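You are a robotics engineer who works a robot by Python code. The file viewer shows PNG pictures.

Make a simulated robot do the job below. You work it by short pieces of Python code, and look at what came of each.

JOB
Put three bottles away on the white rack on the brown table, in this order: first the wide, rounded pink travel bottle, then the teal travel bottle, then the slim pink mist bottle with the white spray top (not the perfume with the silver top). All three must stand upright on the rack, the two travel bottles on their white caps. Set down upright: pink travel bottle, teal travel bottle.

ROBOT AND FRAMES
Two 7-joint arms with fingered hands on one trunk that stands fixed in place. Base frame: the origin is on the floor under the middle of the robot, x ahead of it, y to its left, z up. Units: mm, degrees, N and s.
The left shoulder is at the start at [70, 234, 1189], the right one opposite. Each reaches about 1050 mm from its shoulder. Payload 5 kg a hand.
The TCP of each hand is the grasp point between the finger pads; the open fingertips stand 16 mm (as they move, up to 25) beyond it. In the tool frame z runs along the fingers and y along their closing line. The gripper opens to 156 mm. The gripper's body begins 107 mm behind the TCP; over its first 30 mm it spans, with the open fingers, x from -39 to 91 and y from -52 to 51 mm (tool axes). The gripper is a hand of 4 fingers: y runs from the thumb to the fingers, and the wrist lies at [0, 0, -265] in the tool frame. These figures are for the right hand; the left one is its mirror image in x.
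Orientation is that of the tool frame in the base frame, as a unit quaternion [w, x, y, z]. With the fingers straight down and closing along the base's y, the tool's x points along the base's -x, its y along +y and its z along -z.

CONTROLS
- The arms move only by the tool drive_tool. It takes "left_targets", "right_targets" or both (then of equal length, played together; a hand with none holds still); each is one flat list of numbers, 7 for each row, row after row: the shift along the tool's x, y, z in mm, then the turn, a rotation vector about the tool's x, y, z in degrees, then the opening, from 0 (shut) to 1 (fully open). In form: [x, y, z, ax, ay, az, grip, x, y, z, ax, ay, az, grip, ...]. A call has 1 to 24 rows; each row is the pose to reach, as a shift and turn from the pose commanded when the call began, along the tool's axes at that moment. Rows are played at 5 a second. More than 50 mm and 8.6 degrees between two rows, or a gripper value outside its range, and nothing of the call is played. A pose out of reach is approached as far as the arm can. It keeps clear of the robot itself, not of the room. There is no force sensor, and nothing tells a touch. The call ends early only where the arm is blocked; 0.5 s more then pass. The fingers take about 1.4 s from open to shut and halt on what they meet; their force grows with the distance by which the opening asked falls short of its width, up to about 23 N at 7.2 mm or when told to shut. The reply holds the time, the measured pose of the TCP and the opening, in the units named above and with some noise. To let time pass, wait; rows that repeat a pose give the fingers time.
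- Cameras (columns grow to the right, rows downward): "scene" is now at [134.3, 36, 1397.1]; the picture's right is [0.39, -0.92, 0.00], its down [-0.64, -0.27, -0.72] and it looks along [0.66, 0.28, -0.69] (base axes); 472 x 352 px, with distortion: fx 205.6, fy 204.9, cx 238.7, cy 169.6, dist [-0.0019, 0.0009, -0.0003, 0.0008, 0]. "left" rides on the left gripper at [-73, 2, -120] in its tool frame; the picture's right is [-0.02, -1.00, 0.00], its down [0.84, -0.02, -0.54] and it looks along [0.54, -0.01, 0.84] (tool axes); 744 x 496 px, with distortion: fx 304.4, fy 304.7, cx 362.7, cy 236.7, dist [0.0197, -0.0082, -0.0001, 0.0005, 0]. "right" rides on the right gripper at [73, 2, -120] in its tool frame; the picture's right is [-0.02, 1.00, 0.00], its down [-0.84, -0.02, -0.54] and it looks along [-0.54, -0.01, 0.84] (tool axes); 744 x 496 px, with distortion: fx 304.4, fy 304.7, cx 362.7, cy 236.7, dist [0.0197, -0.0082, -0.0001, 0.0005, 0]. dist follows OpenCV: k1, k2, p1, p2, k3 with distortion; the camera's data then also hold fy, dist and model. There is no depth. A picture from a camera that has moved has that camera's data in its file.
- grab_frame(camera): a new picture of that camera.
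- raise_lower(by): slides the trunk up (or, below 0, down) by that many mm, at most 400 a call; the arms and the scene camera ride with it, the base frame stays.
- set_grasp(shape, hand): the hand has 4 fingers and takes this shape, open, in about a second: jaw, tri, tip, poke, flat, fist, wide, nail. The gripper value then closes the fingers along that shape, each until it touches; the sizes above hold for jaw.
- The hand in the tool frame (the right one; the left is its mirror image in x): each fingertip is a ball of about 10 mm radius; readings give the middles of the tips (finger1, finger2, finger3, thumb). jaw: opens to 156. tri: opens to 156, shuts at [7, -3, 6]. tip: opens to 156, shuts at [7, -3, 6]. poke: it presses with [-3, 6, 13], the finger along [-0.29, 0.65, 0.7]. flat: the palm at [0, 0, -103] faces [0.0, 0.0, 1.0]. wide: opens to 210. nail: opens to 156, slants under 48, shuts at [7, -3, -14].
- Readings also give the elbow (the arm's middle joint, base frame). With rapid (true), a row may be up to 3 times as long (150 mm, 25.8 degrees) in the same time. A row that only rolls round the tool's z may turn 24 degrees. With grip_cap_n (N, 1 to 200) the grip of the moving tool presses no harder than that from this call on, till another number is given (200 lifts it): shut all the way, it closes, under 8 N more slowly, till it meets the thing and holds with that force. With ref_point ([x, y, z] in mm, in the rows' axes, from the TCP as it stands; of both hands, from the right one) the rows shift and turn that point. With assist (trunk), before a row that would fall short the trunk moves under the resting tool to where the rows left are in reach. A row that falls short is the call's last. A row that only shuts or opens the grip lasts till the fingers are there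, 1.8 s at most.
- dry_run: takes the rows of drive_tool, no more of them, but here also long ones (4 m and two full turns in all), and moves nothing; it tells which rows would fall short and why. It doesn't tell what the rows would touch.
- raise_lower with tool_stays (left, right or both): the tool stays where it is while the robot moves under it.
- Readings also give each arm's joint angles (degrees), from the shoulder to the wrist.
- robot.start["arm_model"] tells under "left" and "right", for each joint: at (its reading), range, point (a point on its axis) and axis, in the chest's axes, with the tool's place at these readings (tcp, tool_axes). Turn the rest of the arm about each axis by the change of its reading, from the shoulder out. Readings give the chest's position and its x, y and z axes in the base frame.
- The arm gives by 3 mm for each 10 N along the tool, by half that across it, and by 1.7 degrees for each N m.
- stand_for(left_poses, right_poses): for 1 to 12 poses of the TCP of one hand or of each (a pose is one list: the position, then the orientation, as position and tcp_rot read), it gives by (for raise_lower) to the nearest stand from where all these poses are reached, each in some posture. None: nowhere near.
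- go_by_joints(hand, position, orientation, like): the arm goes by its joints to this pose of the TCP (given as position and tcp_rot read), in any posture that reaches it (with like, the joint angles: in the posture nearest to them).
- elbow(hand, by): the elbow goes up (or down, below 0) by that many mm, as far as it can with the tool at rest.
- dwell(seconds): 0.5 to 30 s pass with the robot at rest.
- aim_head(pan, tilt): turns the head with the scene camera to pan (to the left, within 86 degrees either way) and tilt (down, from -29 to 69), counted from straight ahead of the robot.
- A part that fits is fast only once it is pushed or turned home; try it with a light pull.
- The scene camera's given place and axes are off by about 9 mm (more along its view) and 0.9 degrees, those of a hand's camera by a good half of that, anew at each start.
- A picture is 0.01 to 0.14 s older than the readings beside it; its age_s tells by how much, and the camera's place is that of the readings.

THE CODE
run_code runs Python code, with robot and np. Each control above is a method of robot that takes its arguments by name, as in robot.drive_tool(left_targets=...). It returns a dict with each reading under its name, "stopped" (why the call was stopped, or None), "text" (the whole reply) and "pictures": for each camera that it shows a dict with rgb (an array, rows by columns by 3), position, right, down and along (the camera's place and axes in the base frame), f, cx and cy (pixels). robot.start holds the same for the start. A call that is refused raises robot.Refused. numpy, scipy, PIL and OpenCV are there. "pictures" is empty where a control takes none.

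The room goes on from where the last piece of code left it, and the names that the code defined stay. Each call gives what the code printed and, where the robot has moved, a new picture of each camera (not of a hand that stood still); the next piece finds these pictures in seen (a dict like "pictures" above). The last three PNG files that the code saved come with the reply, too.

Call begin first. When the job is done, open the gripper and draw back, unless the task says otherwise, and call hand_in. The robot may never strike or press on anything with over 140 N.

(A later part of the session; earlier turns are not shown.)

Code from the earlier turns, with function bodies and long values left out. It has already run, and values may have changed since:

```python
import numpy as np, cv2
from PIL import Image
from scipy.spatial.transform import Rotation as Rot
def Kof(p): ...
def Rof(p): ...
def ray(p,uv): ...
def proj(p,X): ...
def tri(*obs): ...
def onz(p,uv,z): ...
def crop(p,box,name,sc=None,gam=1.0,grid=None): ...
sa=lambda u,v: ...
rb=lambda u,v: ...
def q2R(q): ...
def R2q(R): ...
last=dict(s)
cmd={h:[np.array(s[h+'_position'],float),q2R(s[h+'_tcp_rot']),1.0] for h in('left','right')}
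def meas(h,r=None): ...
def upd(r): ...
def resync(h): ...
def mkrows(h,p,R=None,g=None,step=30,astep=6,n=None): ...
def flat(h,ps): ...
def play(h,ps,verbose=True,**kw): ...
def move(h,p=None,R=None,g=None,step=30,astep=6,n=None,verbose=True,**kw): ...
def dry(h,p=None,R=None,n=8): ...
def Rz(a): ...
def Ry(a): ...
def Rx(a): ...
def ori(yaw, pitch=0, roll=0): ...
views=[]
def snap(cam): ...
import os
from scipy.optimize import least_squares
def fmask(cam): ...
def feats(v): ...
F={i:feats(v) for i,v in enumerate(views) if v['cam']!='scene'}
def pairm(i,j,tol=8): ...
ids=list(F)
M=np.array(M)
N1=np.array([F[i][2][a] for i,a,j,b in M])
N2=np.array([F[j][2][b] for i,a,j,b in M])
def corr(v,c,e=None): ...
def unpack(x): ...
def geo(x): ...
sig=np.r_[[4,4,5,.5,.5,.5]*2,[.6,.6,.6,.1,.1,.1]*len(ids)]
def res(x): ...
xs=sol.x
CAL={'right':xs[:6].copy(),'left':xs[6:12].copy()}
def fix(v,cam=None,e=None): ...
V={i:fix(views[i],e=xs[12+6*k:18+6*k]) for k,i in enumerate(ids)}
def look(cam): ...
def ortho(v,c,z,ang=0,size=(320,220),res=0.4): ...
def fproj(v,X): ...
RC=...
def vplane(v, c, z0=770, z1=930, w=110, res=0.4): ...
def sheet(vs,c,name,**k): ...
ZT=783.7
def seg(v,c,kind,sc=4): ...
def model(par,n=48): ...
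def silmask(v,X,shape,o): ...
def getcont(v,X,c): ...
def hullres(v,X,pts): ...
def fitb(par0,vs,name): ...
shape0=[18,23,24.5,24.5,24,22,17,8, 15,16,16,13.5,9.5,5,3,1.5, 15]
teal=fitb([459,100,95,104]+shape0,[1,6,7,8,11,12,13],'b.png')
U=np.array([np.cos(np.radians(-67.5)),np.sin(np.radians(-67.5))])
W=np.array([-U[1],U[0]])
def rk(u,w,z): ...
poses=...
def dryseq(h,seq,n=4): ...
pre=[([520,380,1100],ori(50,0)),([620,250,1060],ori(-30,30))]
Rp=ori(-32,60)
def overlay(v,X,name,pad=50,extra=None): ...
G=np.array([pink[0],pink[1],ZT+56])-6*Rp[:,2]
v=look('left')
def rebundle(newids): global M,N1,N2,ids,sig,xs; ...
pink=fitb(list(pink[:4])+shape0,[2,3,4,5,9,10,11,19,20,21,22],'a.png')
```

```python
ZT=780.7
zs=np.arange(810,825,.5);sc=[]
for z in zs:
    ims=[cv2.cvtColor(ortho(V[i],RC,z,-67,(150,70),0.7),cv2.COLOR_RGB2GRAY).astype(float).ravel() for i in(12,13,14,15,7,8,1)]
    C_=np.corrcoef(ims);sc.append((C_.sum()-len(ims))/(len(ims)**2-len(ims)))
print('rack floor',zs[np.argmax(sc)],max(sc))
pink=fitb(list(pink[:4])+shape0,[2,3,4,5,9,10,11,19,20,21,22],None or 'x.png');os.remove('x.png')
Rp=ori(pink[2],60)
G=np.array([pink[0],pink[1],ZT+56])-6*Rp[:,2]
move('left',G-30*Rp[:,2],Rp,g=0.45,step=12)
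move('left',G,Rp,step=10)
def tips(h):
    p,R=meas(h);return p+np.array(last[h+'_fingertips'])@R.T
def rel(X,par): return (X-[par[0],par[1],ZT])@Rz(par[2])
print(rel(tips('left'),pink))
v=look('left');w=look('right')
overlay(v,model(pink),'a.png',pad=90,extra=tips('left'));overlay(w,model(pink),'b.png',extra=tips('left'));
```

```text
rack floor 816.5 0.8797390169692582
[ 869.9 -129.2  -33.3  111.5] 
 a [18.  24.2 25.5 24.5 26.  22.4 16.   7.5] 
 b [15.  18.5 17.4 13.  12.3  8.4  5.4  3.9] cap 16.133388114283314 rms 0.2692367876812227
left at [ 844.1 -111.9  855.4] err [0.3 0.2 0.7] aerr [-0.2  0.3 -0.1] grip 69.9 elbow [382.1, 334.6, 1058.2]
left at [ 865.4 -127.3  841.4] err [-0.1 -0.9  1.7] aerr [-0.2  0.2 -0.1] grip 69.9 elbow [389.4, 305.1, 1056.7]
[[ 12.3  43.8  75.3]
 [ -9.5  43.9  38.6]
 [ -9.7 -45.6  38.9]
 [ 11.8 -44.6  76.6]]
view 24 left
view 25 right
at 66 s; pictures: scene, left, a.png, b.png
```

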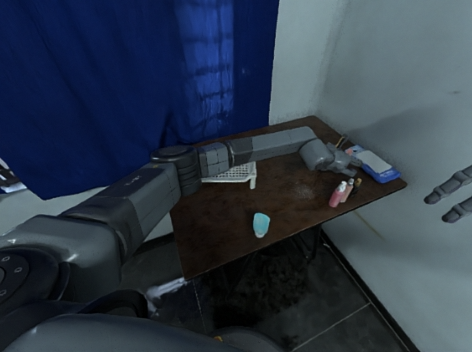

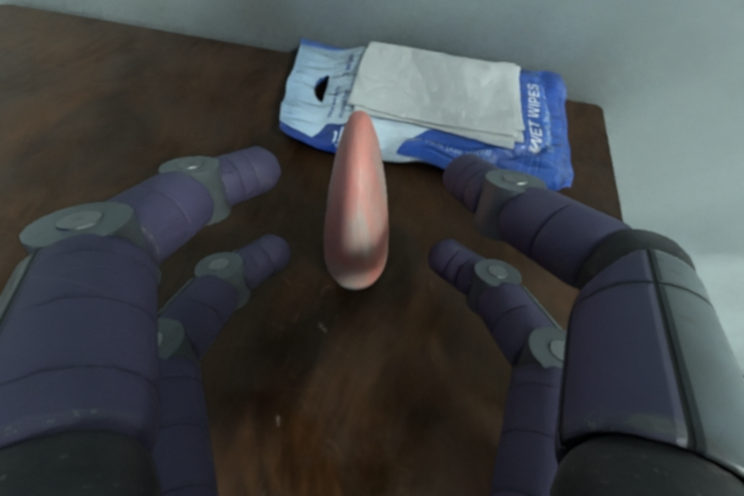

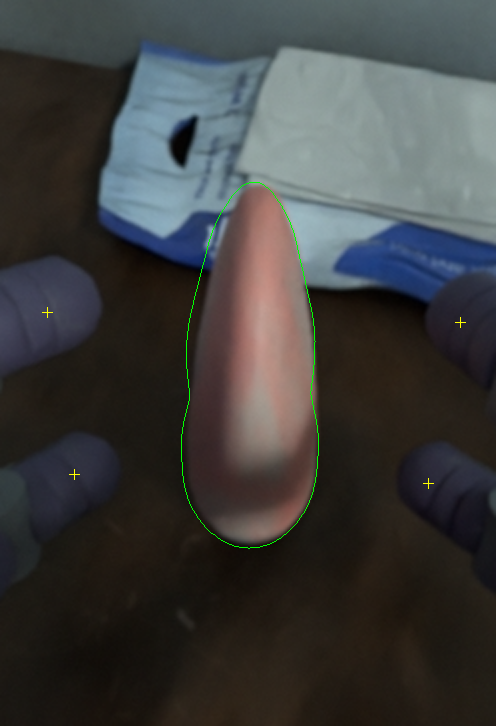

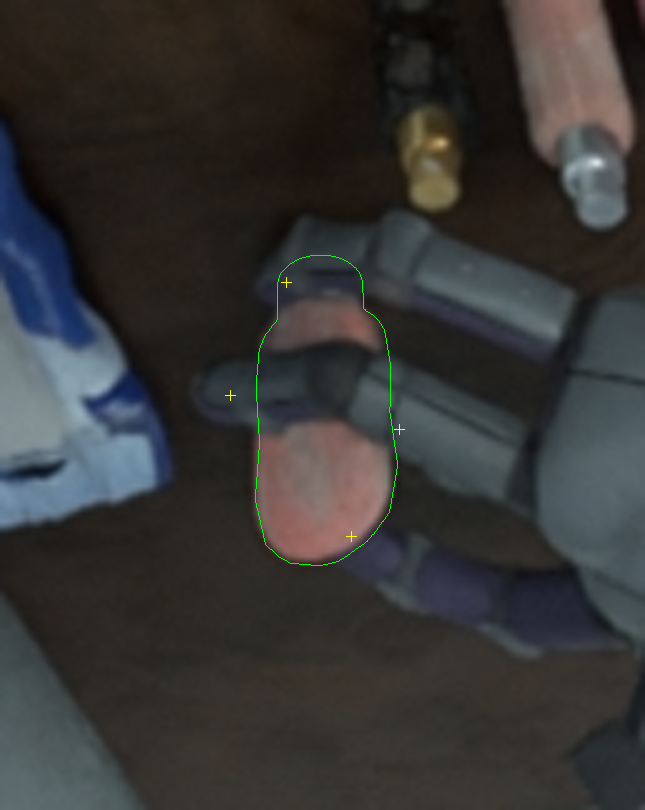

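```python
G=G+1.3*Rp[:,1]+[0,0,-1.5]
move('left',G,Rp,g=0.30,n=4)
v=look('left');a=v['rgb'][80:330,230:490]
r=move('left',g=0.0,n=1,grip_cap_n=7)
print(r['left_fingertips']);print(rel(tips('left'),pink))
v=look('left');w=look('right')
Image.fromarray(np.hstack([a,v['rgb'][80:330,230:490]])).resize((1560,750),Image.BICUBIC).save('c.png')
overlay(v,model(pink),'a.png',pad=90,extra=tips('left'));overlay(w,model(pink),'b.png',extra=tips('left'));
```

```text
left at [ 865.3 -125.1  839.8] err [-1.   0.2  1.6] aerr [-0.3  0.  -0.1] grip 44.1 elbow [389.5, 305.9, 1058.9]
view 26 left
left at [ 865.2 -125.2  840. ] err [-1.1  0.1  1.8] aerr [-0.2  0.2  0. ] grip 20.0 elbow [389.5, 305.9, 1058.9]
[[-21.7, 19.3, 6.3], [22.4, 22.6, 6.3], [21.9, -22.0, 6.9], [-21.7, -16.8, 5.5]]
[[ 10.2  20.2  74.8]
 [-11.9  23.3  36.7]
 [-11.1 -21.3  37. ]
 [  9.5 -15.9  75.4]]
view 27 left
view 28 right
at 69 s; pictures: scene, left, c.png, a.png, b.png
```

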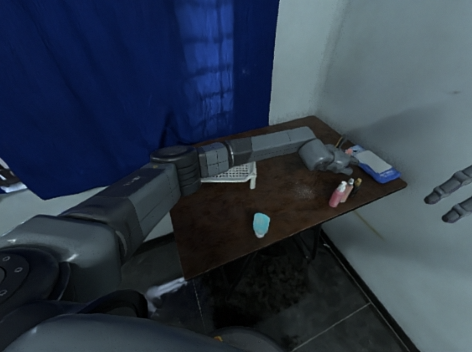

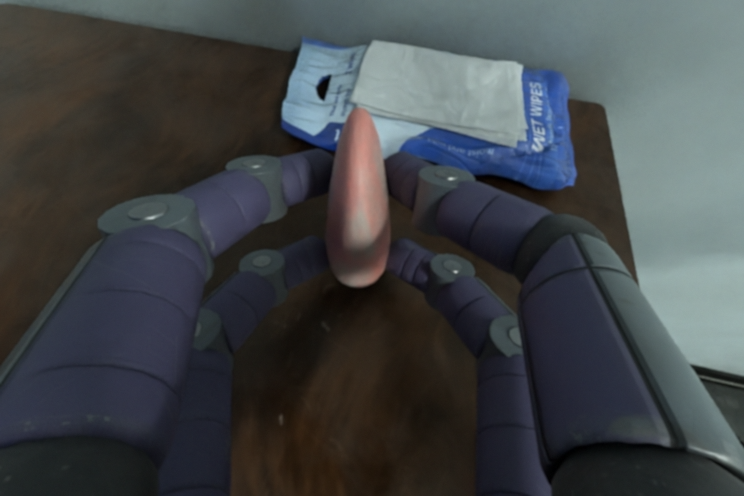

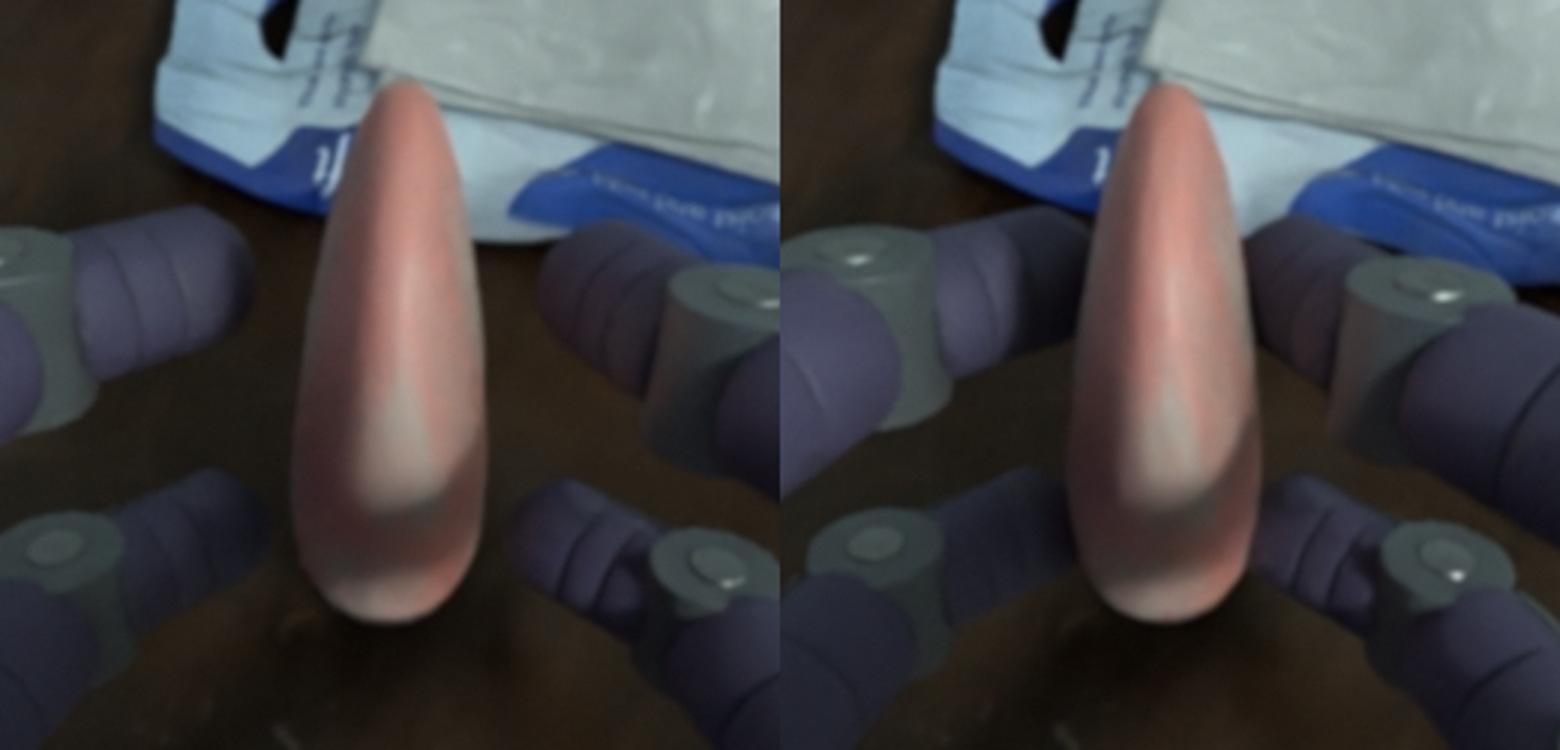

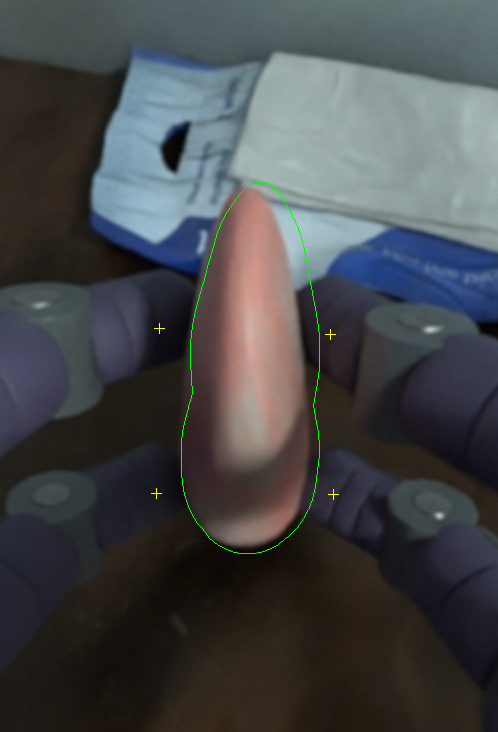

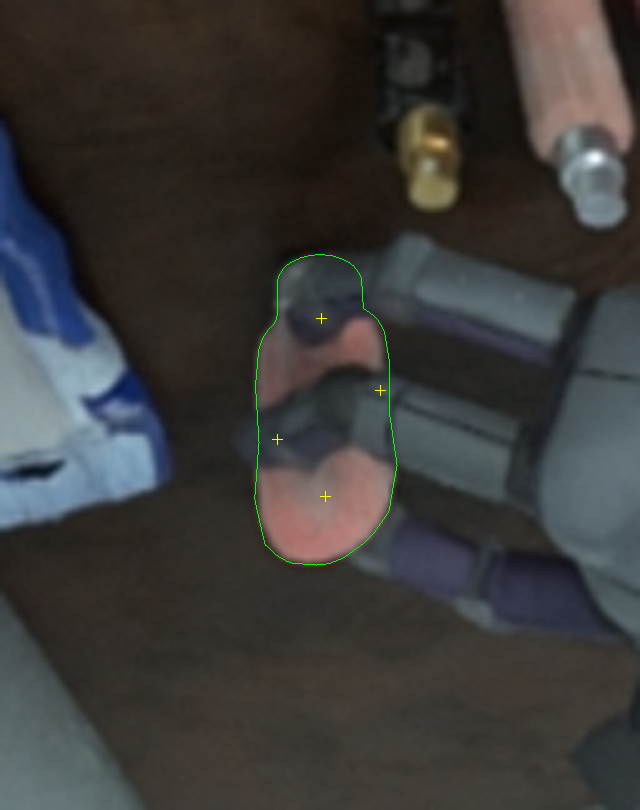

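```python
r=move('left',g=0.0,n=2,grip_cap_n=11)
def avgpose(h,n=4):
    ps=[];rs=[]
    for _ in range(n):
        upd(robot.grab_frame(camera='scene'));p,R=meas(h);ps.append(p);rs.append(R)
    return np.mean(ps,0),Rot.from_matrix(rs).mean().as_matrix()
pg,Rg=avgpose('left');print(pg)
v0=look('left')
move('left',G+[0,0,20],step=6);v1=look('left')
move('left',G+[0,0,130],step=20);v2=look('left');print(last['left_fingertips'])
def strip(vs,name,box=(230,80,490,330),sc=2):
    im=np.hstack([v['rgb'][box[1]:box[3],box[0]:box[2]] for v in vs])
    Image.fromarray(im).resize((im.shape[1]*sc,im.shape[0]*sc),Image.BICUBIC).save(name)
strip([v0,v1,v2],'a.png')
def carried(X,pg,Rg,h='left'):
    p,R=meas(h);return (X-pg)@Rg@R.T+p
w=look('right');overlay(w,carried(model(pink),pg,Rg),'b.png');
```

```text
left at [ 865.3 -125.1  840. ] err [-1.   0.2  1.8] aerr [-0.1  0.1  0.1] grip 19.3 elbow [389.5, 305.9, 1058.9]
[ 865.3 -125.1  840. ]
view 29 left
left at [ 865.4 -125.1  860.7] err [-0.9  0.2  2.5] aerr [-0.1  0.2 -0.1] grip 19.3 elbow [390.6, 310.5, 1065.3]
view 30 left
left at [ 865.7 -125.7  969.7] err [-0.6 -0.4  1.5] aerr [-0.1  0.3  0. ] grip 19.1 elbow [401.1, 325.7, 1104.9]
view 31 left
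[[-21.7, 19.3, 6.3], [22.4, 22.6, 6.3], [22.4, -20.8, 6.0], [-22.9, -16.2, 6.2]]
view 32 right
at 72 s; pictures: scene, left, a.png, b.png
```

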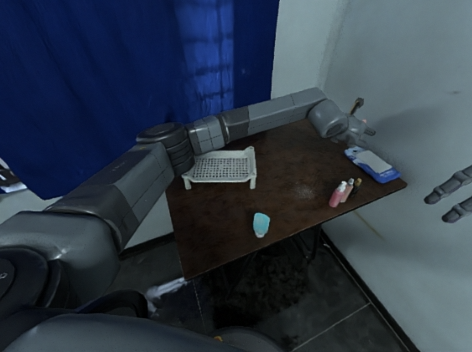

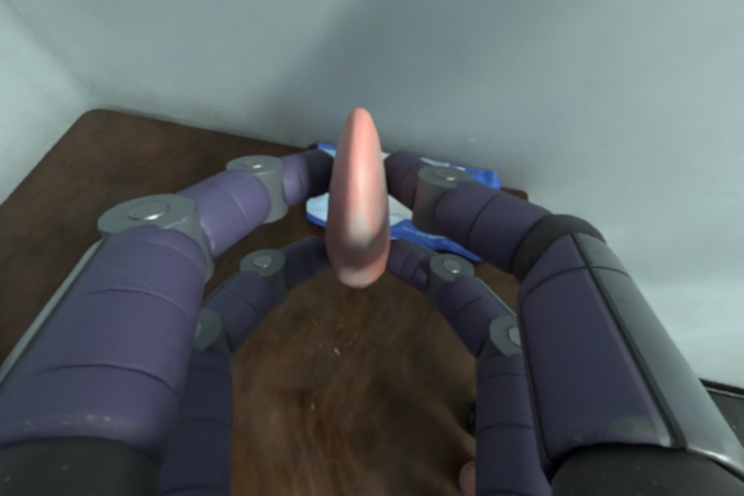

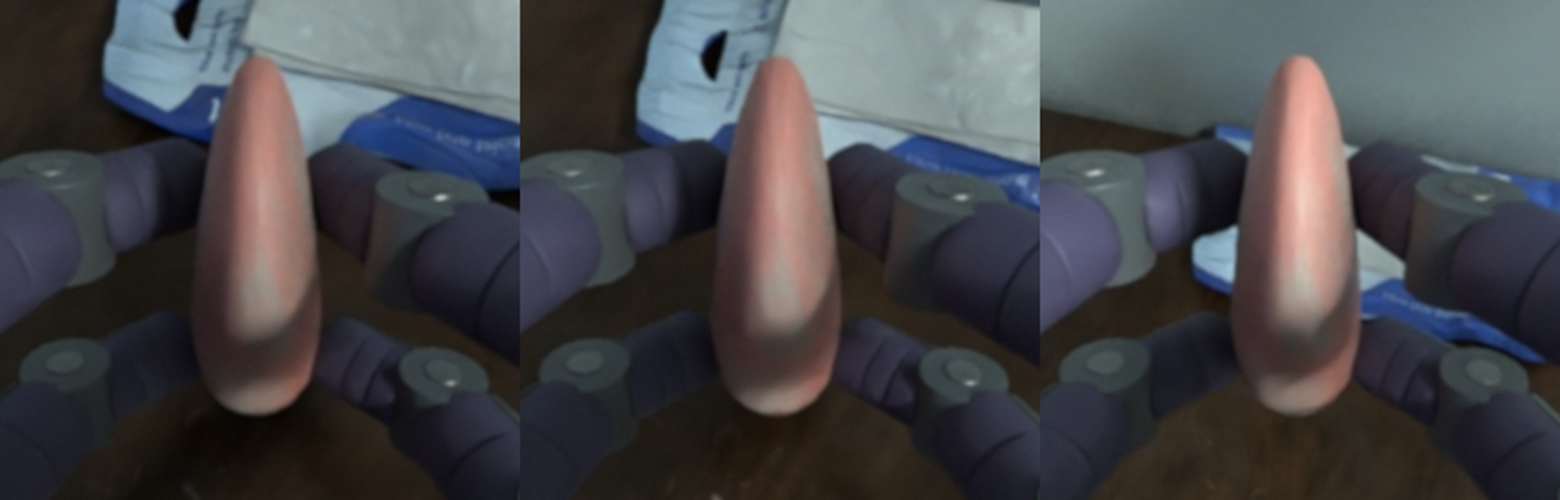

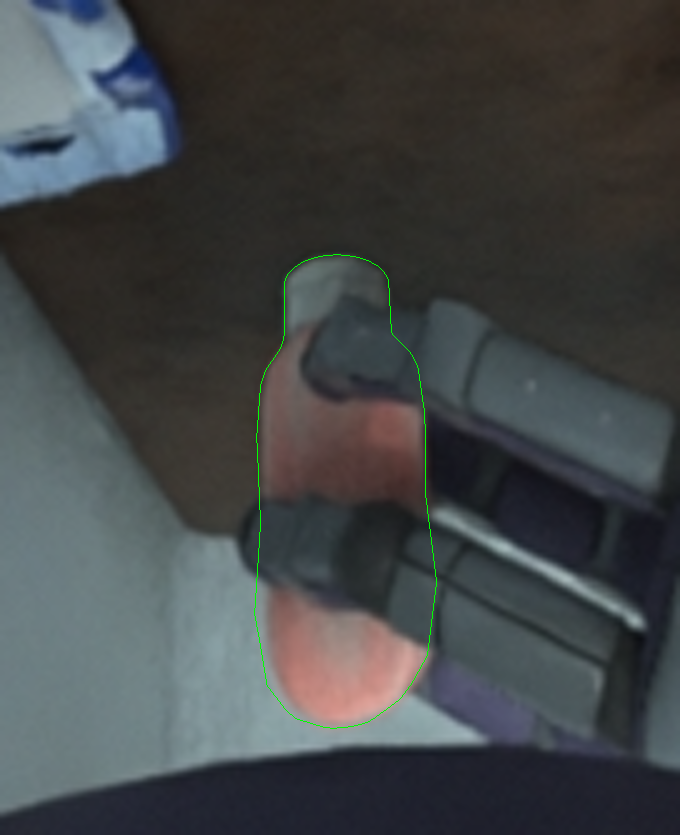

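```python
ZR=817.2
def placepose(base,dyaw,par,pg,Rg):
    b0=np.array([par[0],par[1],ZT]);Q=Rz(dyaw)
    return np.array(base)+Q@(pg-b0),Q@Rg
Pp,Rpl=placepose(rk(72,0,ZR),-52-pink[2],pink,pg,Rg)
print(Pp)
move('left',[780,100,990],ori(-42,60),step=25)
move('left',Pp+[0,0,100],Rpl,step=25)
print(last['left_joint angles'])
move('right',[570,0,1060],ori(55,15))
move('right',[595,80,960],ori(60,25))
v=look('left');w=look('right')
overlay(w,carried(model(pink),pg,Rg),'b.png',extra=rk(72,0,ZR),pad=110);
```

```text
[687.  274.2 876.5]
left at [779.1  98.7 991.8] err [-0.9 -1.3  1.8] aerr [ 0.2 -0.1  0.2] grip 19.0 elbow [275.2, 512.1, 1110.0]
left at [688.1 274.1 976.6] err [ 1.1 -0.1  0.1] aerr [ 0.  -0.2  0.3] grip 19.0 elbow [138.8, 576.6, 1140.8]
[42.8, 81.4, -55.0, 98.6, -43.5, 38.4, -157.6]
right at [ 569.7   -1.1 1061. ] err [-0.3 -1.1  1. ] aerr [-0.  -0.1 -0.4] grip 155.5 elbow [348.5, -444.7, 1240.5]
right at [595.   77.2 960.8] err [ 0.  -2.8  0.8] aerr [ 0.2 -0.1 -0.2] grip 155.5 elbow [369.9, -419.8, 1178.1]
view 33 left
view 34 right
at 81 s; pictures: scene, right, left, b.png
```

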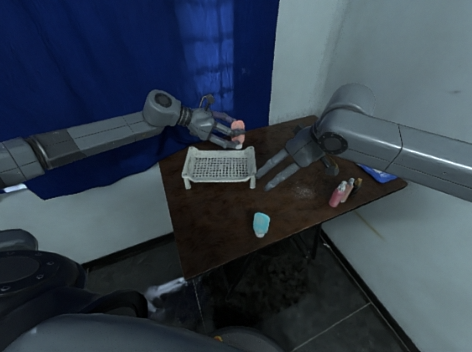

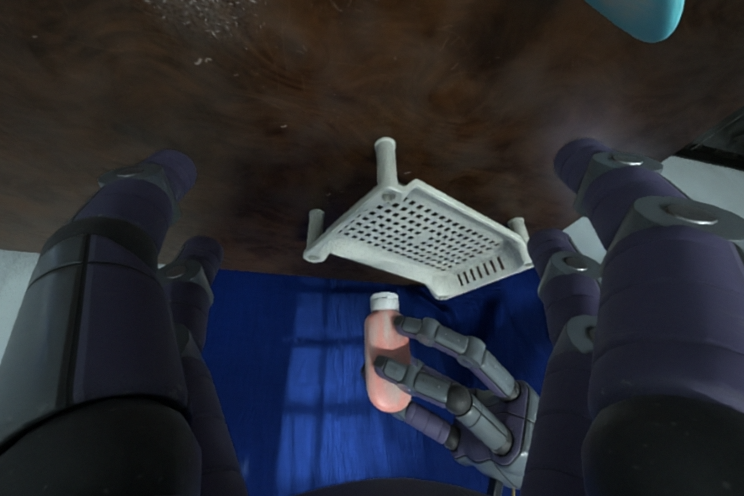

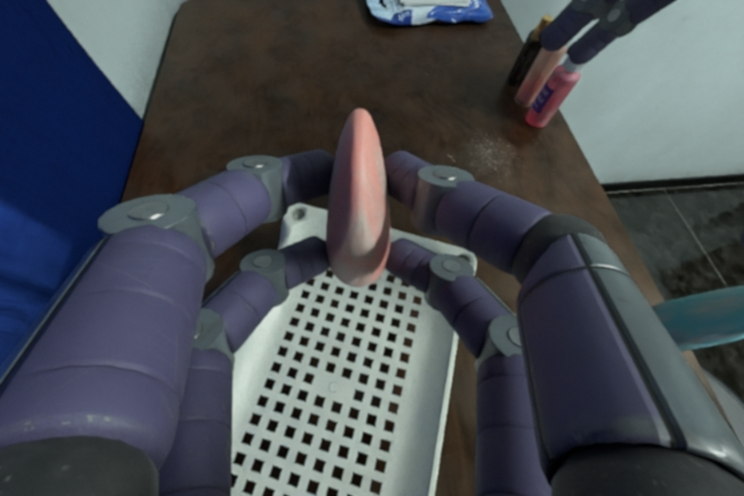

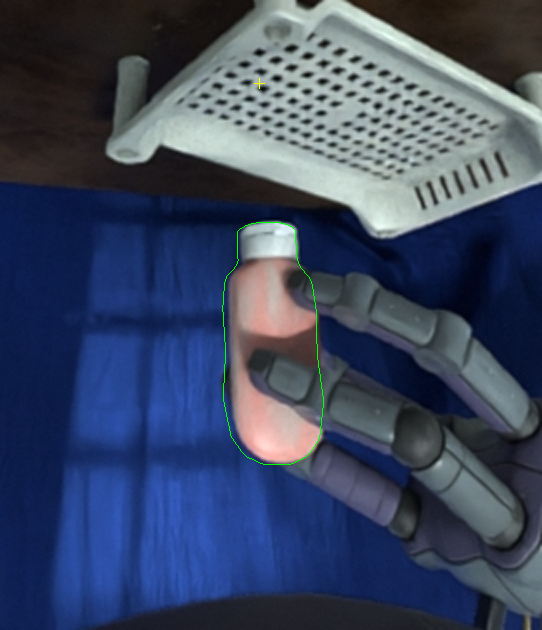

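```python
print(dry('left',Pp,Rpl))
move('left',Pp+[0,0,40],Rpl,step=15)
move('left',Pp+[0,0,8],Rpl,step=8)
print(last['left_joint angles'])
def baseof(par,pg,Rg,h='left'):
    p,R=avgpose(h);return (np.array([par[0],par[1],ZT])-pg)@Rg@R.T+p, np.degrees((R@Rg.T)[:2,2])
print(baseof(pink,pg,Rg),rk(72,0,ZR))
v=look('left');w=look('right')
overlay(w,carried(model(pink),pg,Rg),'b.png',extra=rk(72,0,ZR),pad=40);
vref=v
```

```text
every row is in reach
left fingertips at the last pose, as now bent (base frame): [[711.0, 272.0, 894.0], [701.0, 292.0, 856.0], [667.0, 265.0, 856.0], [684.0, 251.0, 894.0]]
left at [686.3 274.7 917.3] err [-0.7  0.5  0.8] aerr [ 0.  -0.2  0.3] grip 19.1 elbow [140.9, 571.6, 1120.2]
left at [687.2 273.7 884.9] err [ 0.2 -0.5  0.4] aerr [ 0.  -0.2  0.3] grip 19.1 elbow [145.5, 568.9, 1110.7]
[36.5, 77.5, -58.6, 95.2, -37.2, 32.8, -170.6]
(array([690.4, 268.4, 825.6]), array([-0.2, -0. ])) [690.  268.8 817.2]
view 35 left
view 36 right
at 84 s; pictures: scene, left, b.png
```

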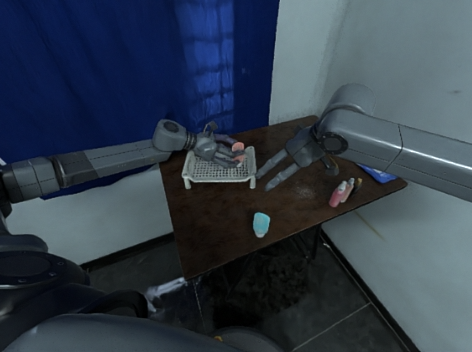

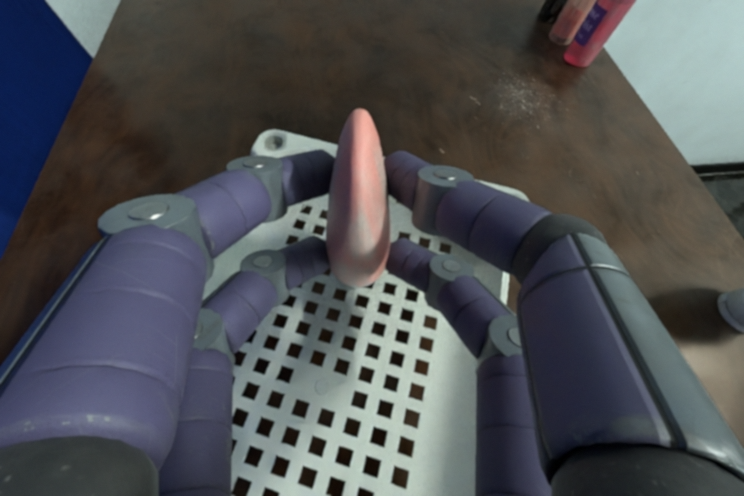

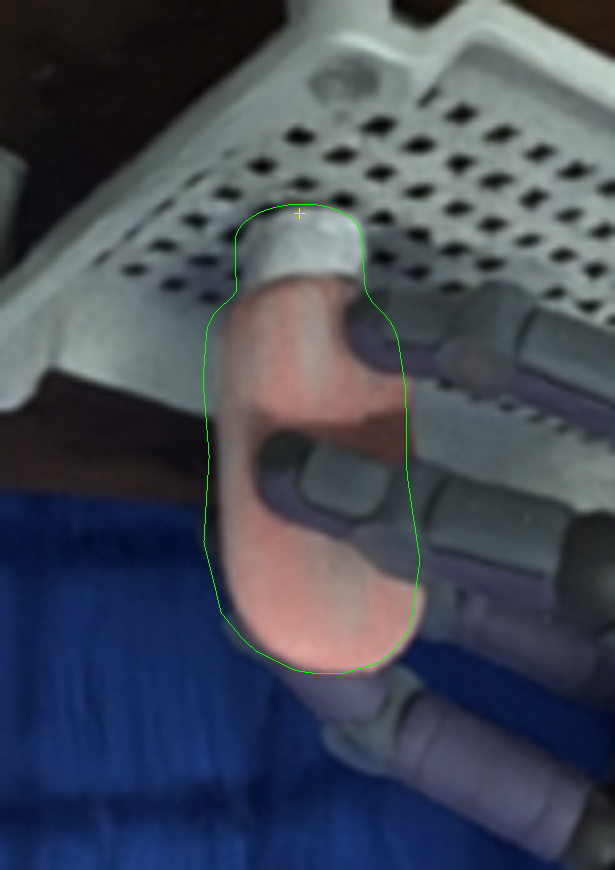

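```python
Pp,Rpl=placepose(rk(72,0,ZR),-44-pink[2],pink,pg,Rg)
move('left',Pp+[0,0,8],Rpl,astep=3)
print(last['left_joint angles'])
def gray(v): return cv2.cvtColor(v['rgb'],cv2.COLOR_RGB2GRAY).astype(np.float32)
def shift(v0,v1,box,mode=cv2.MOTION_TRANSLATION):
    x0,y0,x1,y1=box;Wm=np.array([[1,0,x0],[0,1,y0]],np.float32)
    try:
        cc,Wm=cv2.findTransformECC(gray(v0)[y0:y1,x0:x1],gray(v1),Wm,mode,(3,100,1e-5),None,3)
    except Exception as e: return np.array([np.nan]*2)
    return np.round(Wm[:,2]-[x0,y0],2)
def grab(cam):
    v=snap(cam);V[len(views)-1]=fix(v);return V[len(views)-1]
vref=grab('left');wref=grab('right')
def stepdown(Pp,Rpl,dzs,par,boxl,boxr):
    for dz in dzs:
        move('left',Pp+[0,0,dz],Rpl,n=2,verbose=False)
        b,t=baseof(par,pg,Rg);v=grab('left');w=grab('right')
        print(dz,'base',b,'tilt',t,'inhand',shift(vref,v,boxl).tolist(),'side',shift(wref,w,boxr).tolist(),'grip',last['left_grip_width'])
    return v,w
q=fproj(wref,np.array([rk(72,0,ZR+8+60)]))[0].astype(int);boxr=(q[0]-14,q[1]-22,q[0]+14,q[1]+25);print(boxr)
v,w=stepdown(Pp,Rpl,[5,3,2,1,0],pink,(340,102,380,150),boxr)
overlay(w,carried(model(pink),pg,Rg),'b.png',extra=rk(72,0,ZR),pad=40);
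```

```text
left at [686.3 273.9 887.6] err [0.  0.2 3.1] aerr [ 0.1 -0.1  0.1] grip 19.1 elbow [133.2, 576.3, 1125.4]
[35.6, 80.4, -59.7, 100.8, -39.6, 22.8, -163.5]
(np.int64(367), np.int64(247), np.int64(395), np.int64(294))
5 base [689.5 268.8 822.5] tilt [-0.1 -0.1] inhand [-0.12, -0.08] side [0.07, -3.09] grip 19.1
3 base [690.6 268.7 822.2] tilt [ 0.  -0.1] inhand [-0.06, -0.03] side [-0.28, -4.49] grip 19.1
2 base [689.  268.8 820.3] tilt [-0.1 -0.1] inhand [1.06, -0.12] side [-0.26, -5.48] grip 18.0
1 base [689.1 267.2 817.5] tilt [ 0.  -0.1] inhand [0.36, -0.25] side [-0.15, -7.05] grip 18.4
0 base [689.7 267.6 817.5] tilt [-0.1 -0.1] inhand [0.42, -0.21] side [-0.31, -6.87] grip 18.4
at 88 s; pictures: scene, left, b.png
```

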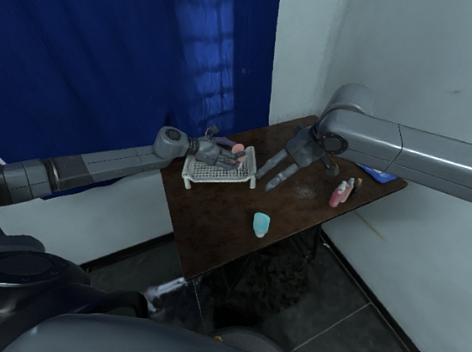

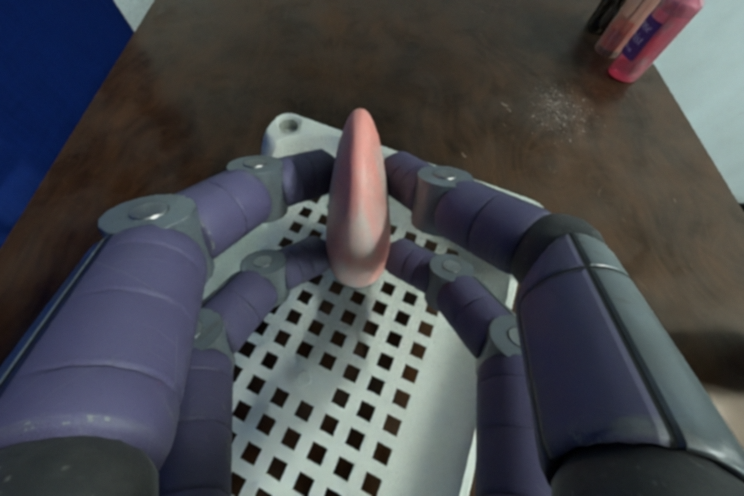

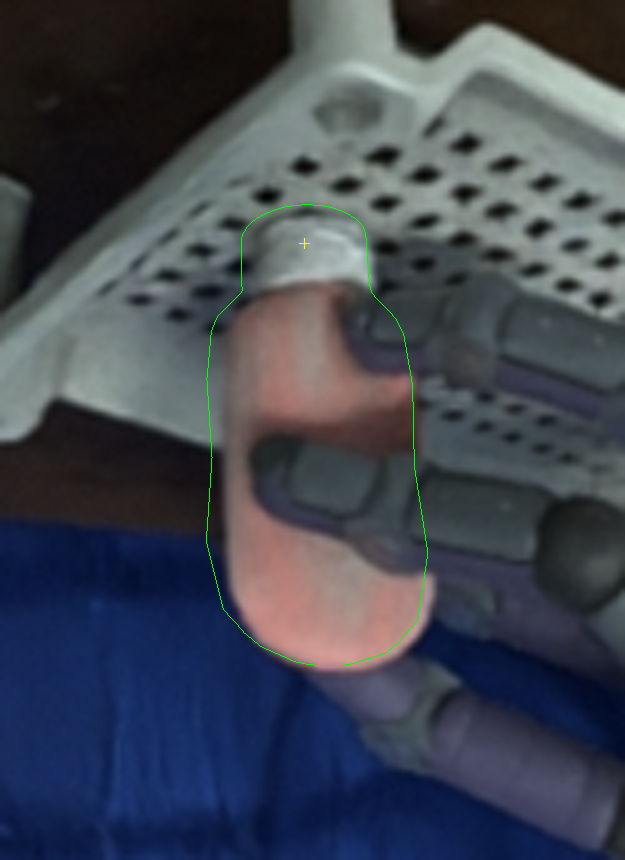

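```python
v,w=stepdown(Pp,Rpl,[-1,-2],pink,(340,102,380,150),boxr)
print(last['left_fingertips'])
crop(w,(340,170,440,310),'b.png',sc=7)
```

```text
-1 base [690.4 269.2 817. ] tilt [ 0.  -0.1] inhand [0.47, -0.15] side [-0.36, -8.16] grip 18.4
-2 base [690.1 269.  816.9] tilt [-0.1 -0. ] inhand [0.43, -0.3] side [-0.13, -8.29] grip 18.4
[[-22.4, 17.4, 6.4], [22.4, 22.6, 6.3], [22.4, -20.8, 6.0], [-21.9, -15.7, 5.9]]
at 89 s; pictures: scene, b.png
```

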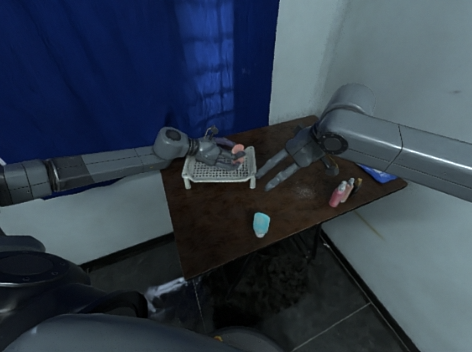

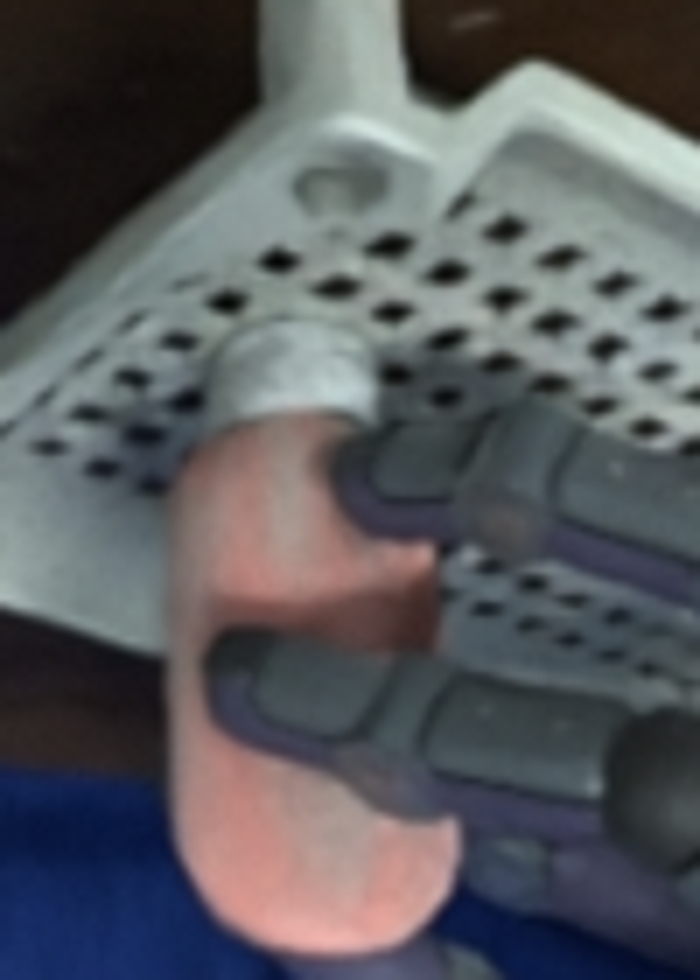

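```python
v,w=stepdown(Pp,Rpl,[-3],pink,(340,102,380,150),boxr)
print(last['left_fingertips'], shift(wref,w,(360,160,440,205)))
```

```text
-3 base [690.6 269.  816.6] tilt [-0.2 -0.1] inhand [0.48, -0.83] side [-0.34, -8.53] grip 18.4
[[-22.4, 17.4, 6.4], [22.4, 22.6, 6.3], [22.4, -20.8, 6.0], [-21.9, -15.7, 5.9]] [-0.1 -0. ]
at 90 s; pictures: scene
```

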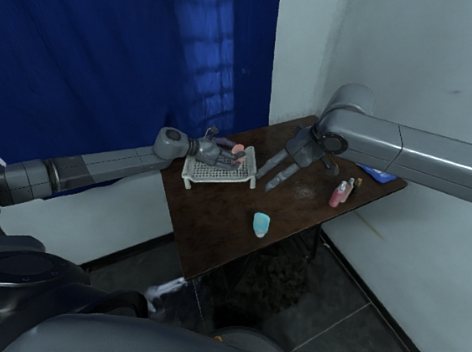

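```python
move('left',Pp+[0,0,-1.5],Rpl,n=1)
def release(gs):
    p,R,g=cmd['left'];return play('left',[(p,R,x) for x in gs])
release([0.08,0.11,0.14,0.17,0.2,0.24,0.28,0.33,0.38])
v=look('left');w=look('right')
print(shift(vref,v,(340,102,380,150)))
crop(w,(320,150,480,330),'b.png',sc=5)
```

```text
left at [686.5 273.9 876.1] err [0.2 0.2 1.1] aerr [ 0.1 -0.1  0.1] grip 18.4 elbow [136.2, 573.3, 1118.6]
left at [686.5 273.7 876.4] err [ 0.2 -0.   1.4] aerr [ 0.1 -0.1  0.1] grip 58.7 elbow [136.2, 573.3, 1118.6]
view 55 left
view 56 right
[ 2.6 -3. ]
at 94 s; pictures: scene, left, b.png
```

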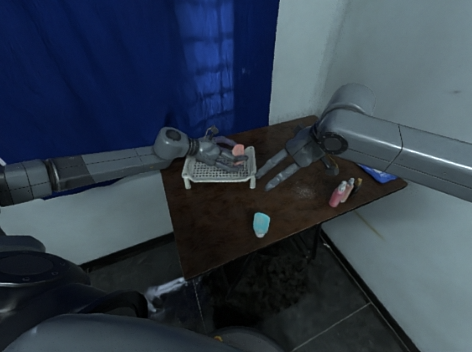

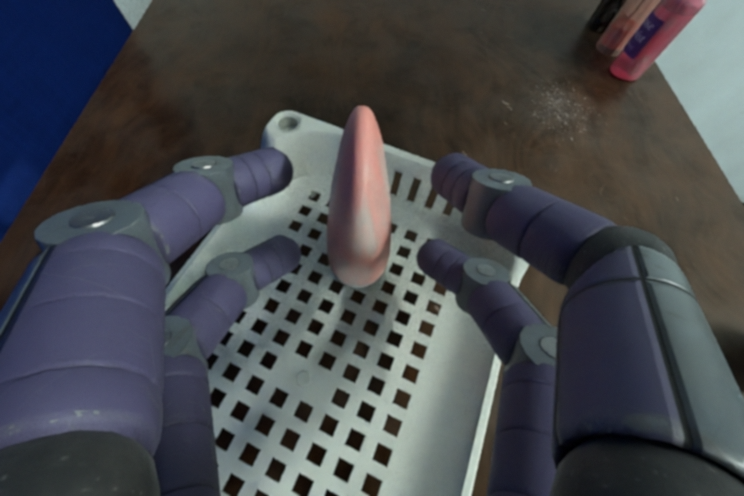

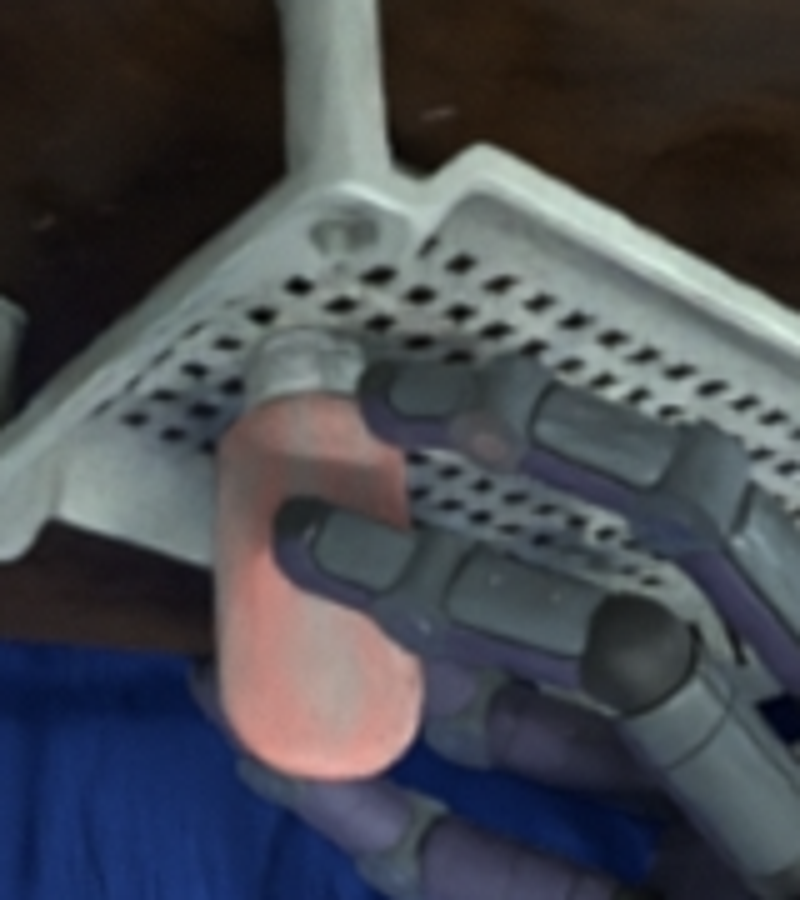

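```python
hd=Rpl[:,2].copy();hd[2]=0;hd/=np.linalg.norm(hd)
print(dryseq('left',[(Pp-25*hd+[0,0,45],Rpl),(Pp-45*hd+[0,0,130],Rpl)]))
move('left',Pp-25*hd+[0,0,45],Rpl,step=10)
move('left',Pp-45*hd+[0,0,130],Rpl,step=20)
v=look('left');w=look('right')
crop(w,(300,130,560,350),'b.png',sc=4)
print(last['left_joint angles'])
teal=fitb(list(teal[:4])+shape0,[1,6,7,8,11,12,13],'x.png');os.remove('x.png')
```

```text
every row is in reach
left fingertips at the last pose, as now bent (base frame): [[692.0, 322.0, 1023.0], [676.0, 337.0, 985.0], [623.0, 280.0, 985.0], [638.0, 265.0, 1024.0]]
left at [666.7 291.1 921.6] err [-1.6 -0.   0.1] aerr [ 0.1  0.  -0.1] grip 59.1 elbow [114.5, 584.2, 1157.1]
left at [ 652.8  304.2 1007.3] err [-1.1 -0.8  0.8] aerr [ 0.1  0.  -0.1] grip 59.1 elbow [83.3, 584.9, 1198.9]
view 57 left
view 58 right
[37.2, 94.7, -52.3, 109.2, -36.0, 29.6, -156.4]
[457.4 100.9  91.3 110.6] 
 a [18.  23.7 24.7 24.5 25.9 23.4 17.7  7.8] 
 b [15.  18.3 17.7 14.7 12.5  8.5  5.7  1.8] cap 15.654121435644125 rms 0.35440180266886046
at 97 s; pictures: scene, left, b.png
```

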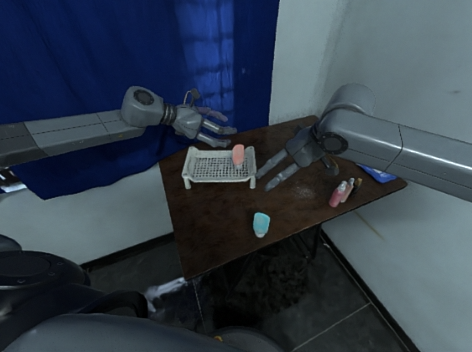

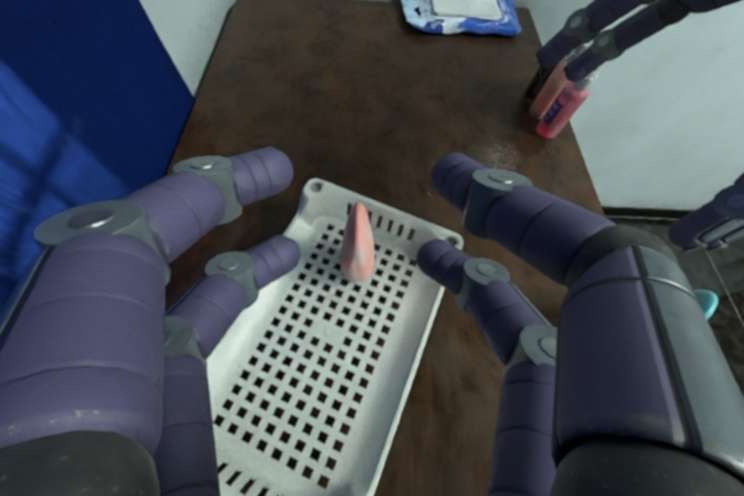

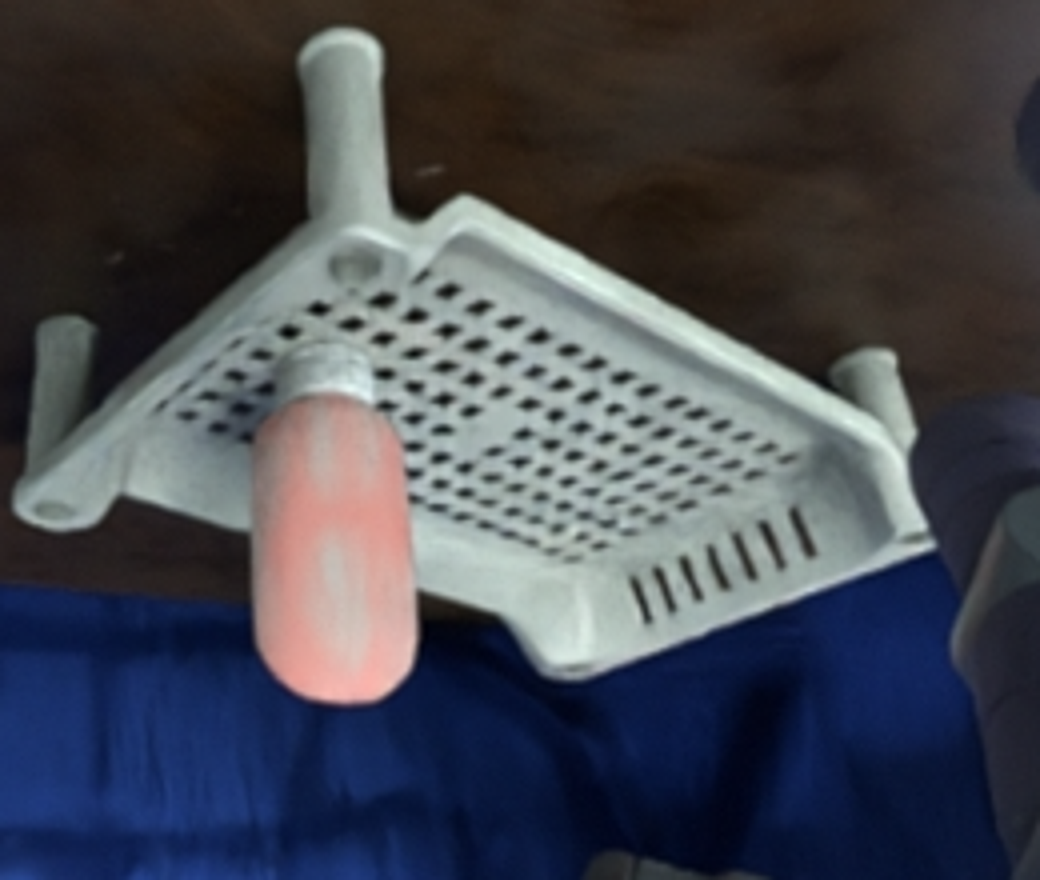

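```python
move('right',[590,20,1050],ori(60,15))
move('right',[600,-170,1060],ori(95,10))
Rt=ori(teal[2]-180,60)
G=np.array([teal[0],teal[1],ZT+54.5])-6*Rt[:,2]
print(dryseq('left',[([540,230,1010],ori(-65,60)),(G-60*Rt[:,2]+[0,0,90],Rt),(G-70*Rt[:,2],Rt),(G,Rt),(G+[0,0,150],Rt)]))
```

```text
right at [ 588.4   18.8 1052.4] err [-1.6 -1.2  2.4] aerr [ 0.1 -0.2 -0.4] grip 155.5 elbow [362.9, -423.5, 1231.1]
right at [ 599.4 -170.5 1061.6] err [-0.6 -0.5  1.6] aerr [ 0.4 -0.2 -0.5] grip 155.5 elbow [295.7, -505.7, 1213.8]
left hand would fall short: row 8, 9, 10, 11, 12, 13, 14, 15, 16, 17, 18, 19, 20 (row 8: joint 3, 7 at its end (1 is at the shoulder); short by 30.0 mm and 6.0 degrees; another posture of the arm reaches the last pose; with assist the robot looks for a place from which the rows are in reach)
left fingertips at the last pose, as now bent (base frame): [[496.0, 90.0, 1006.0], [496.0, 112.0, 968.0], [418.0, 110.0, 967.0], [418.0, 89.0, 1006.0]]
at 100 s; pictures: scene, right
```

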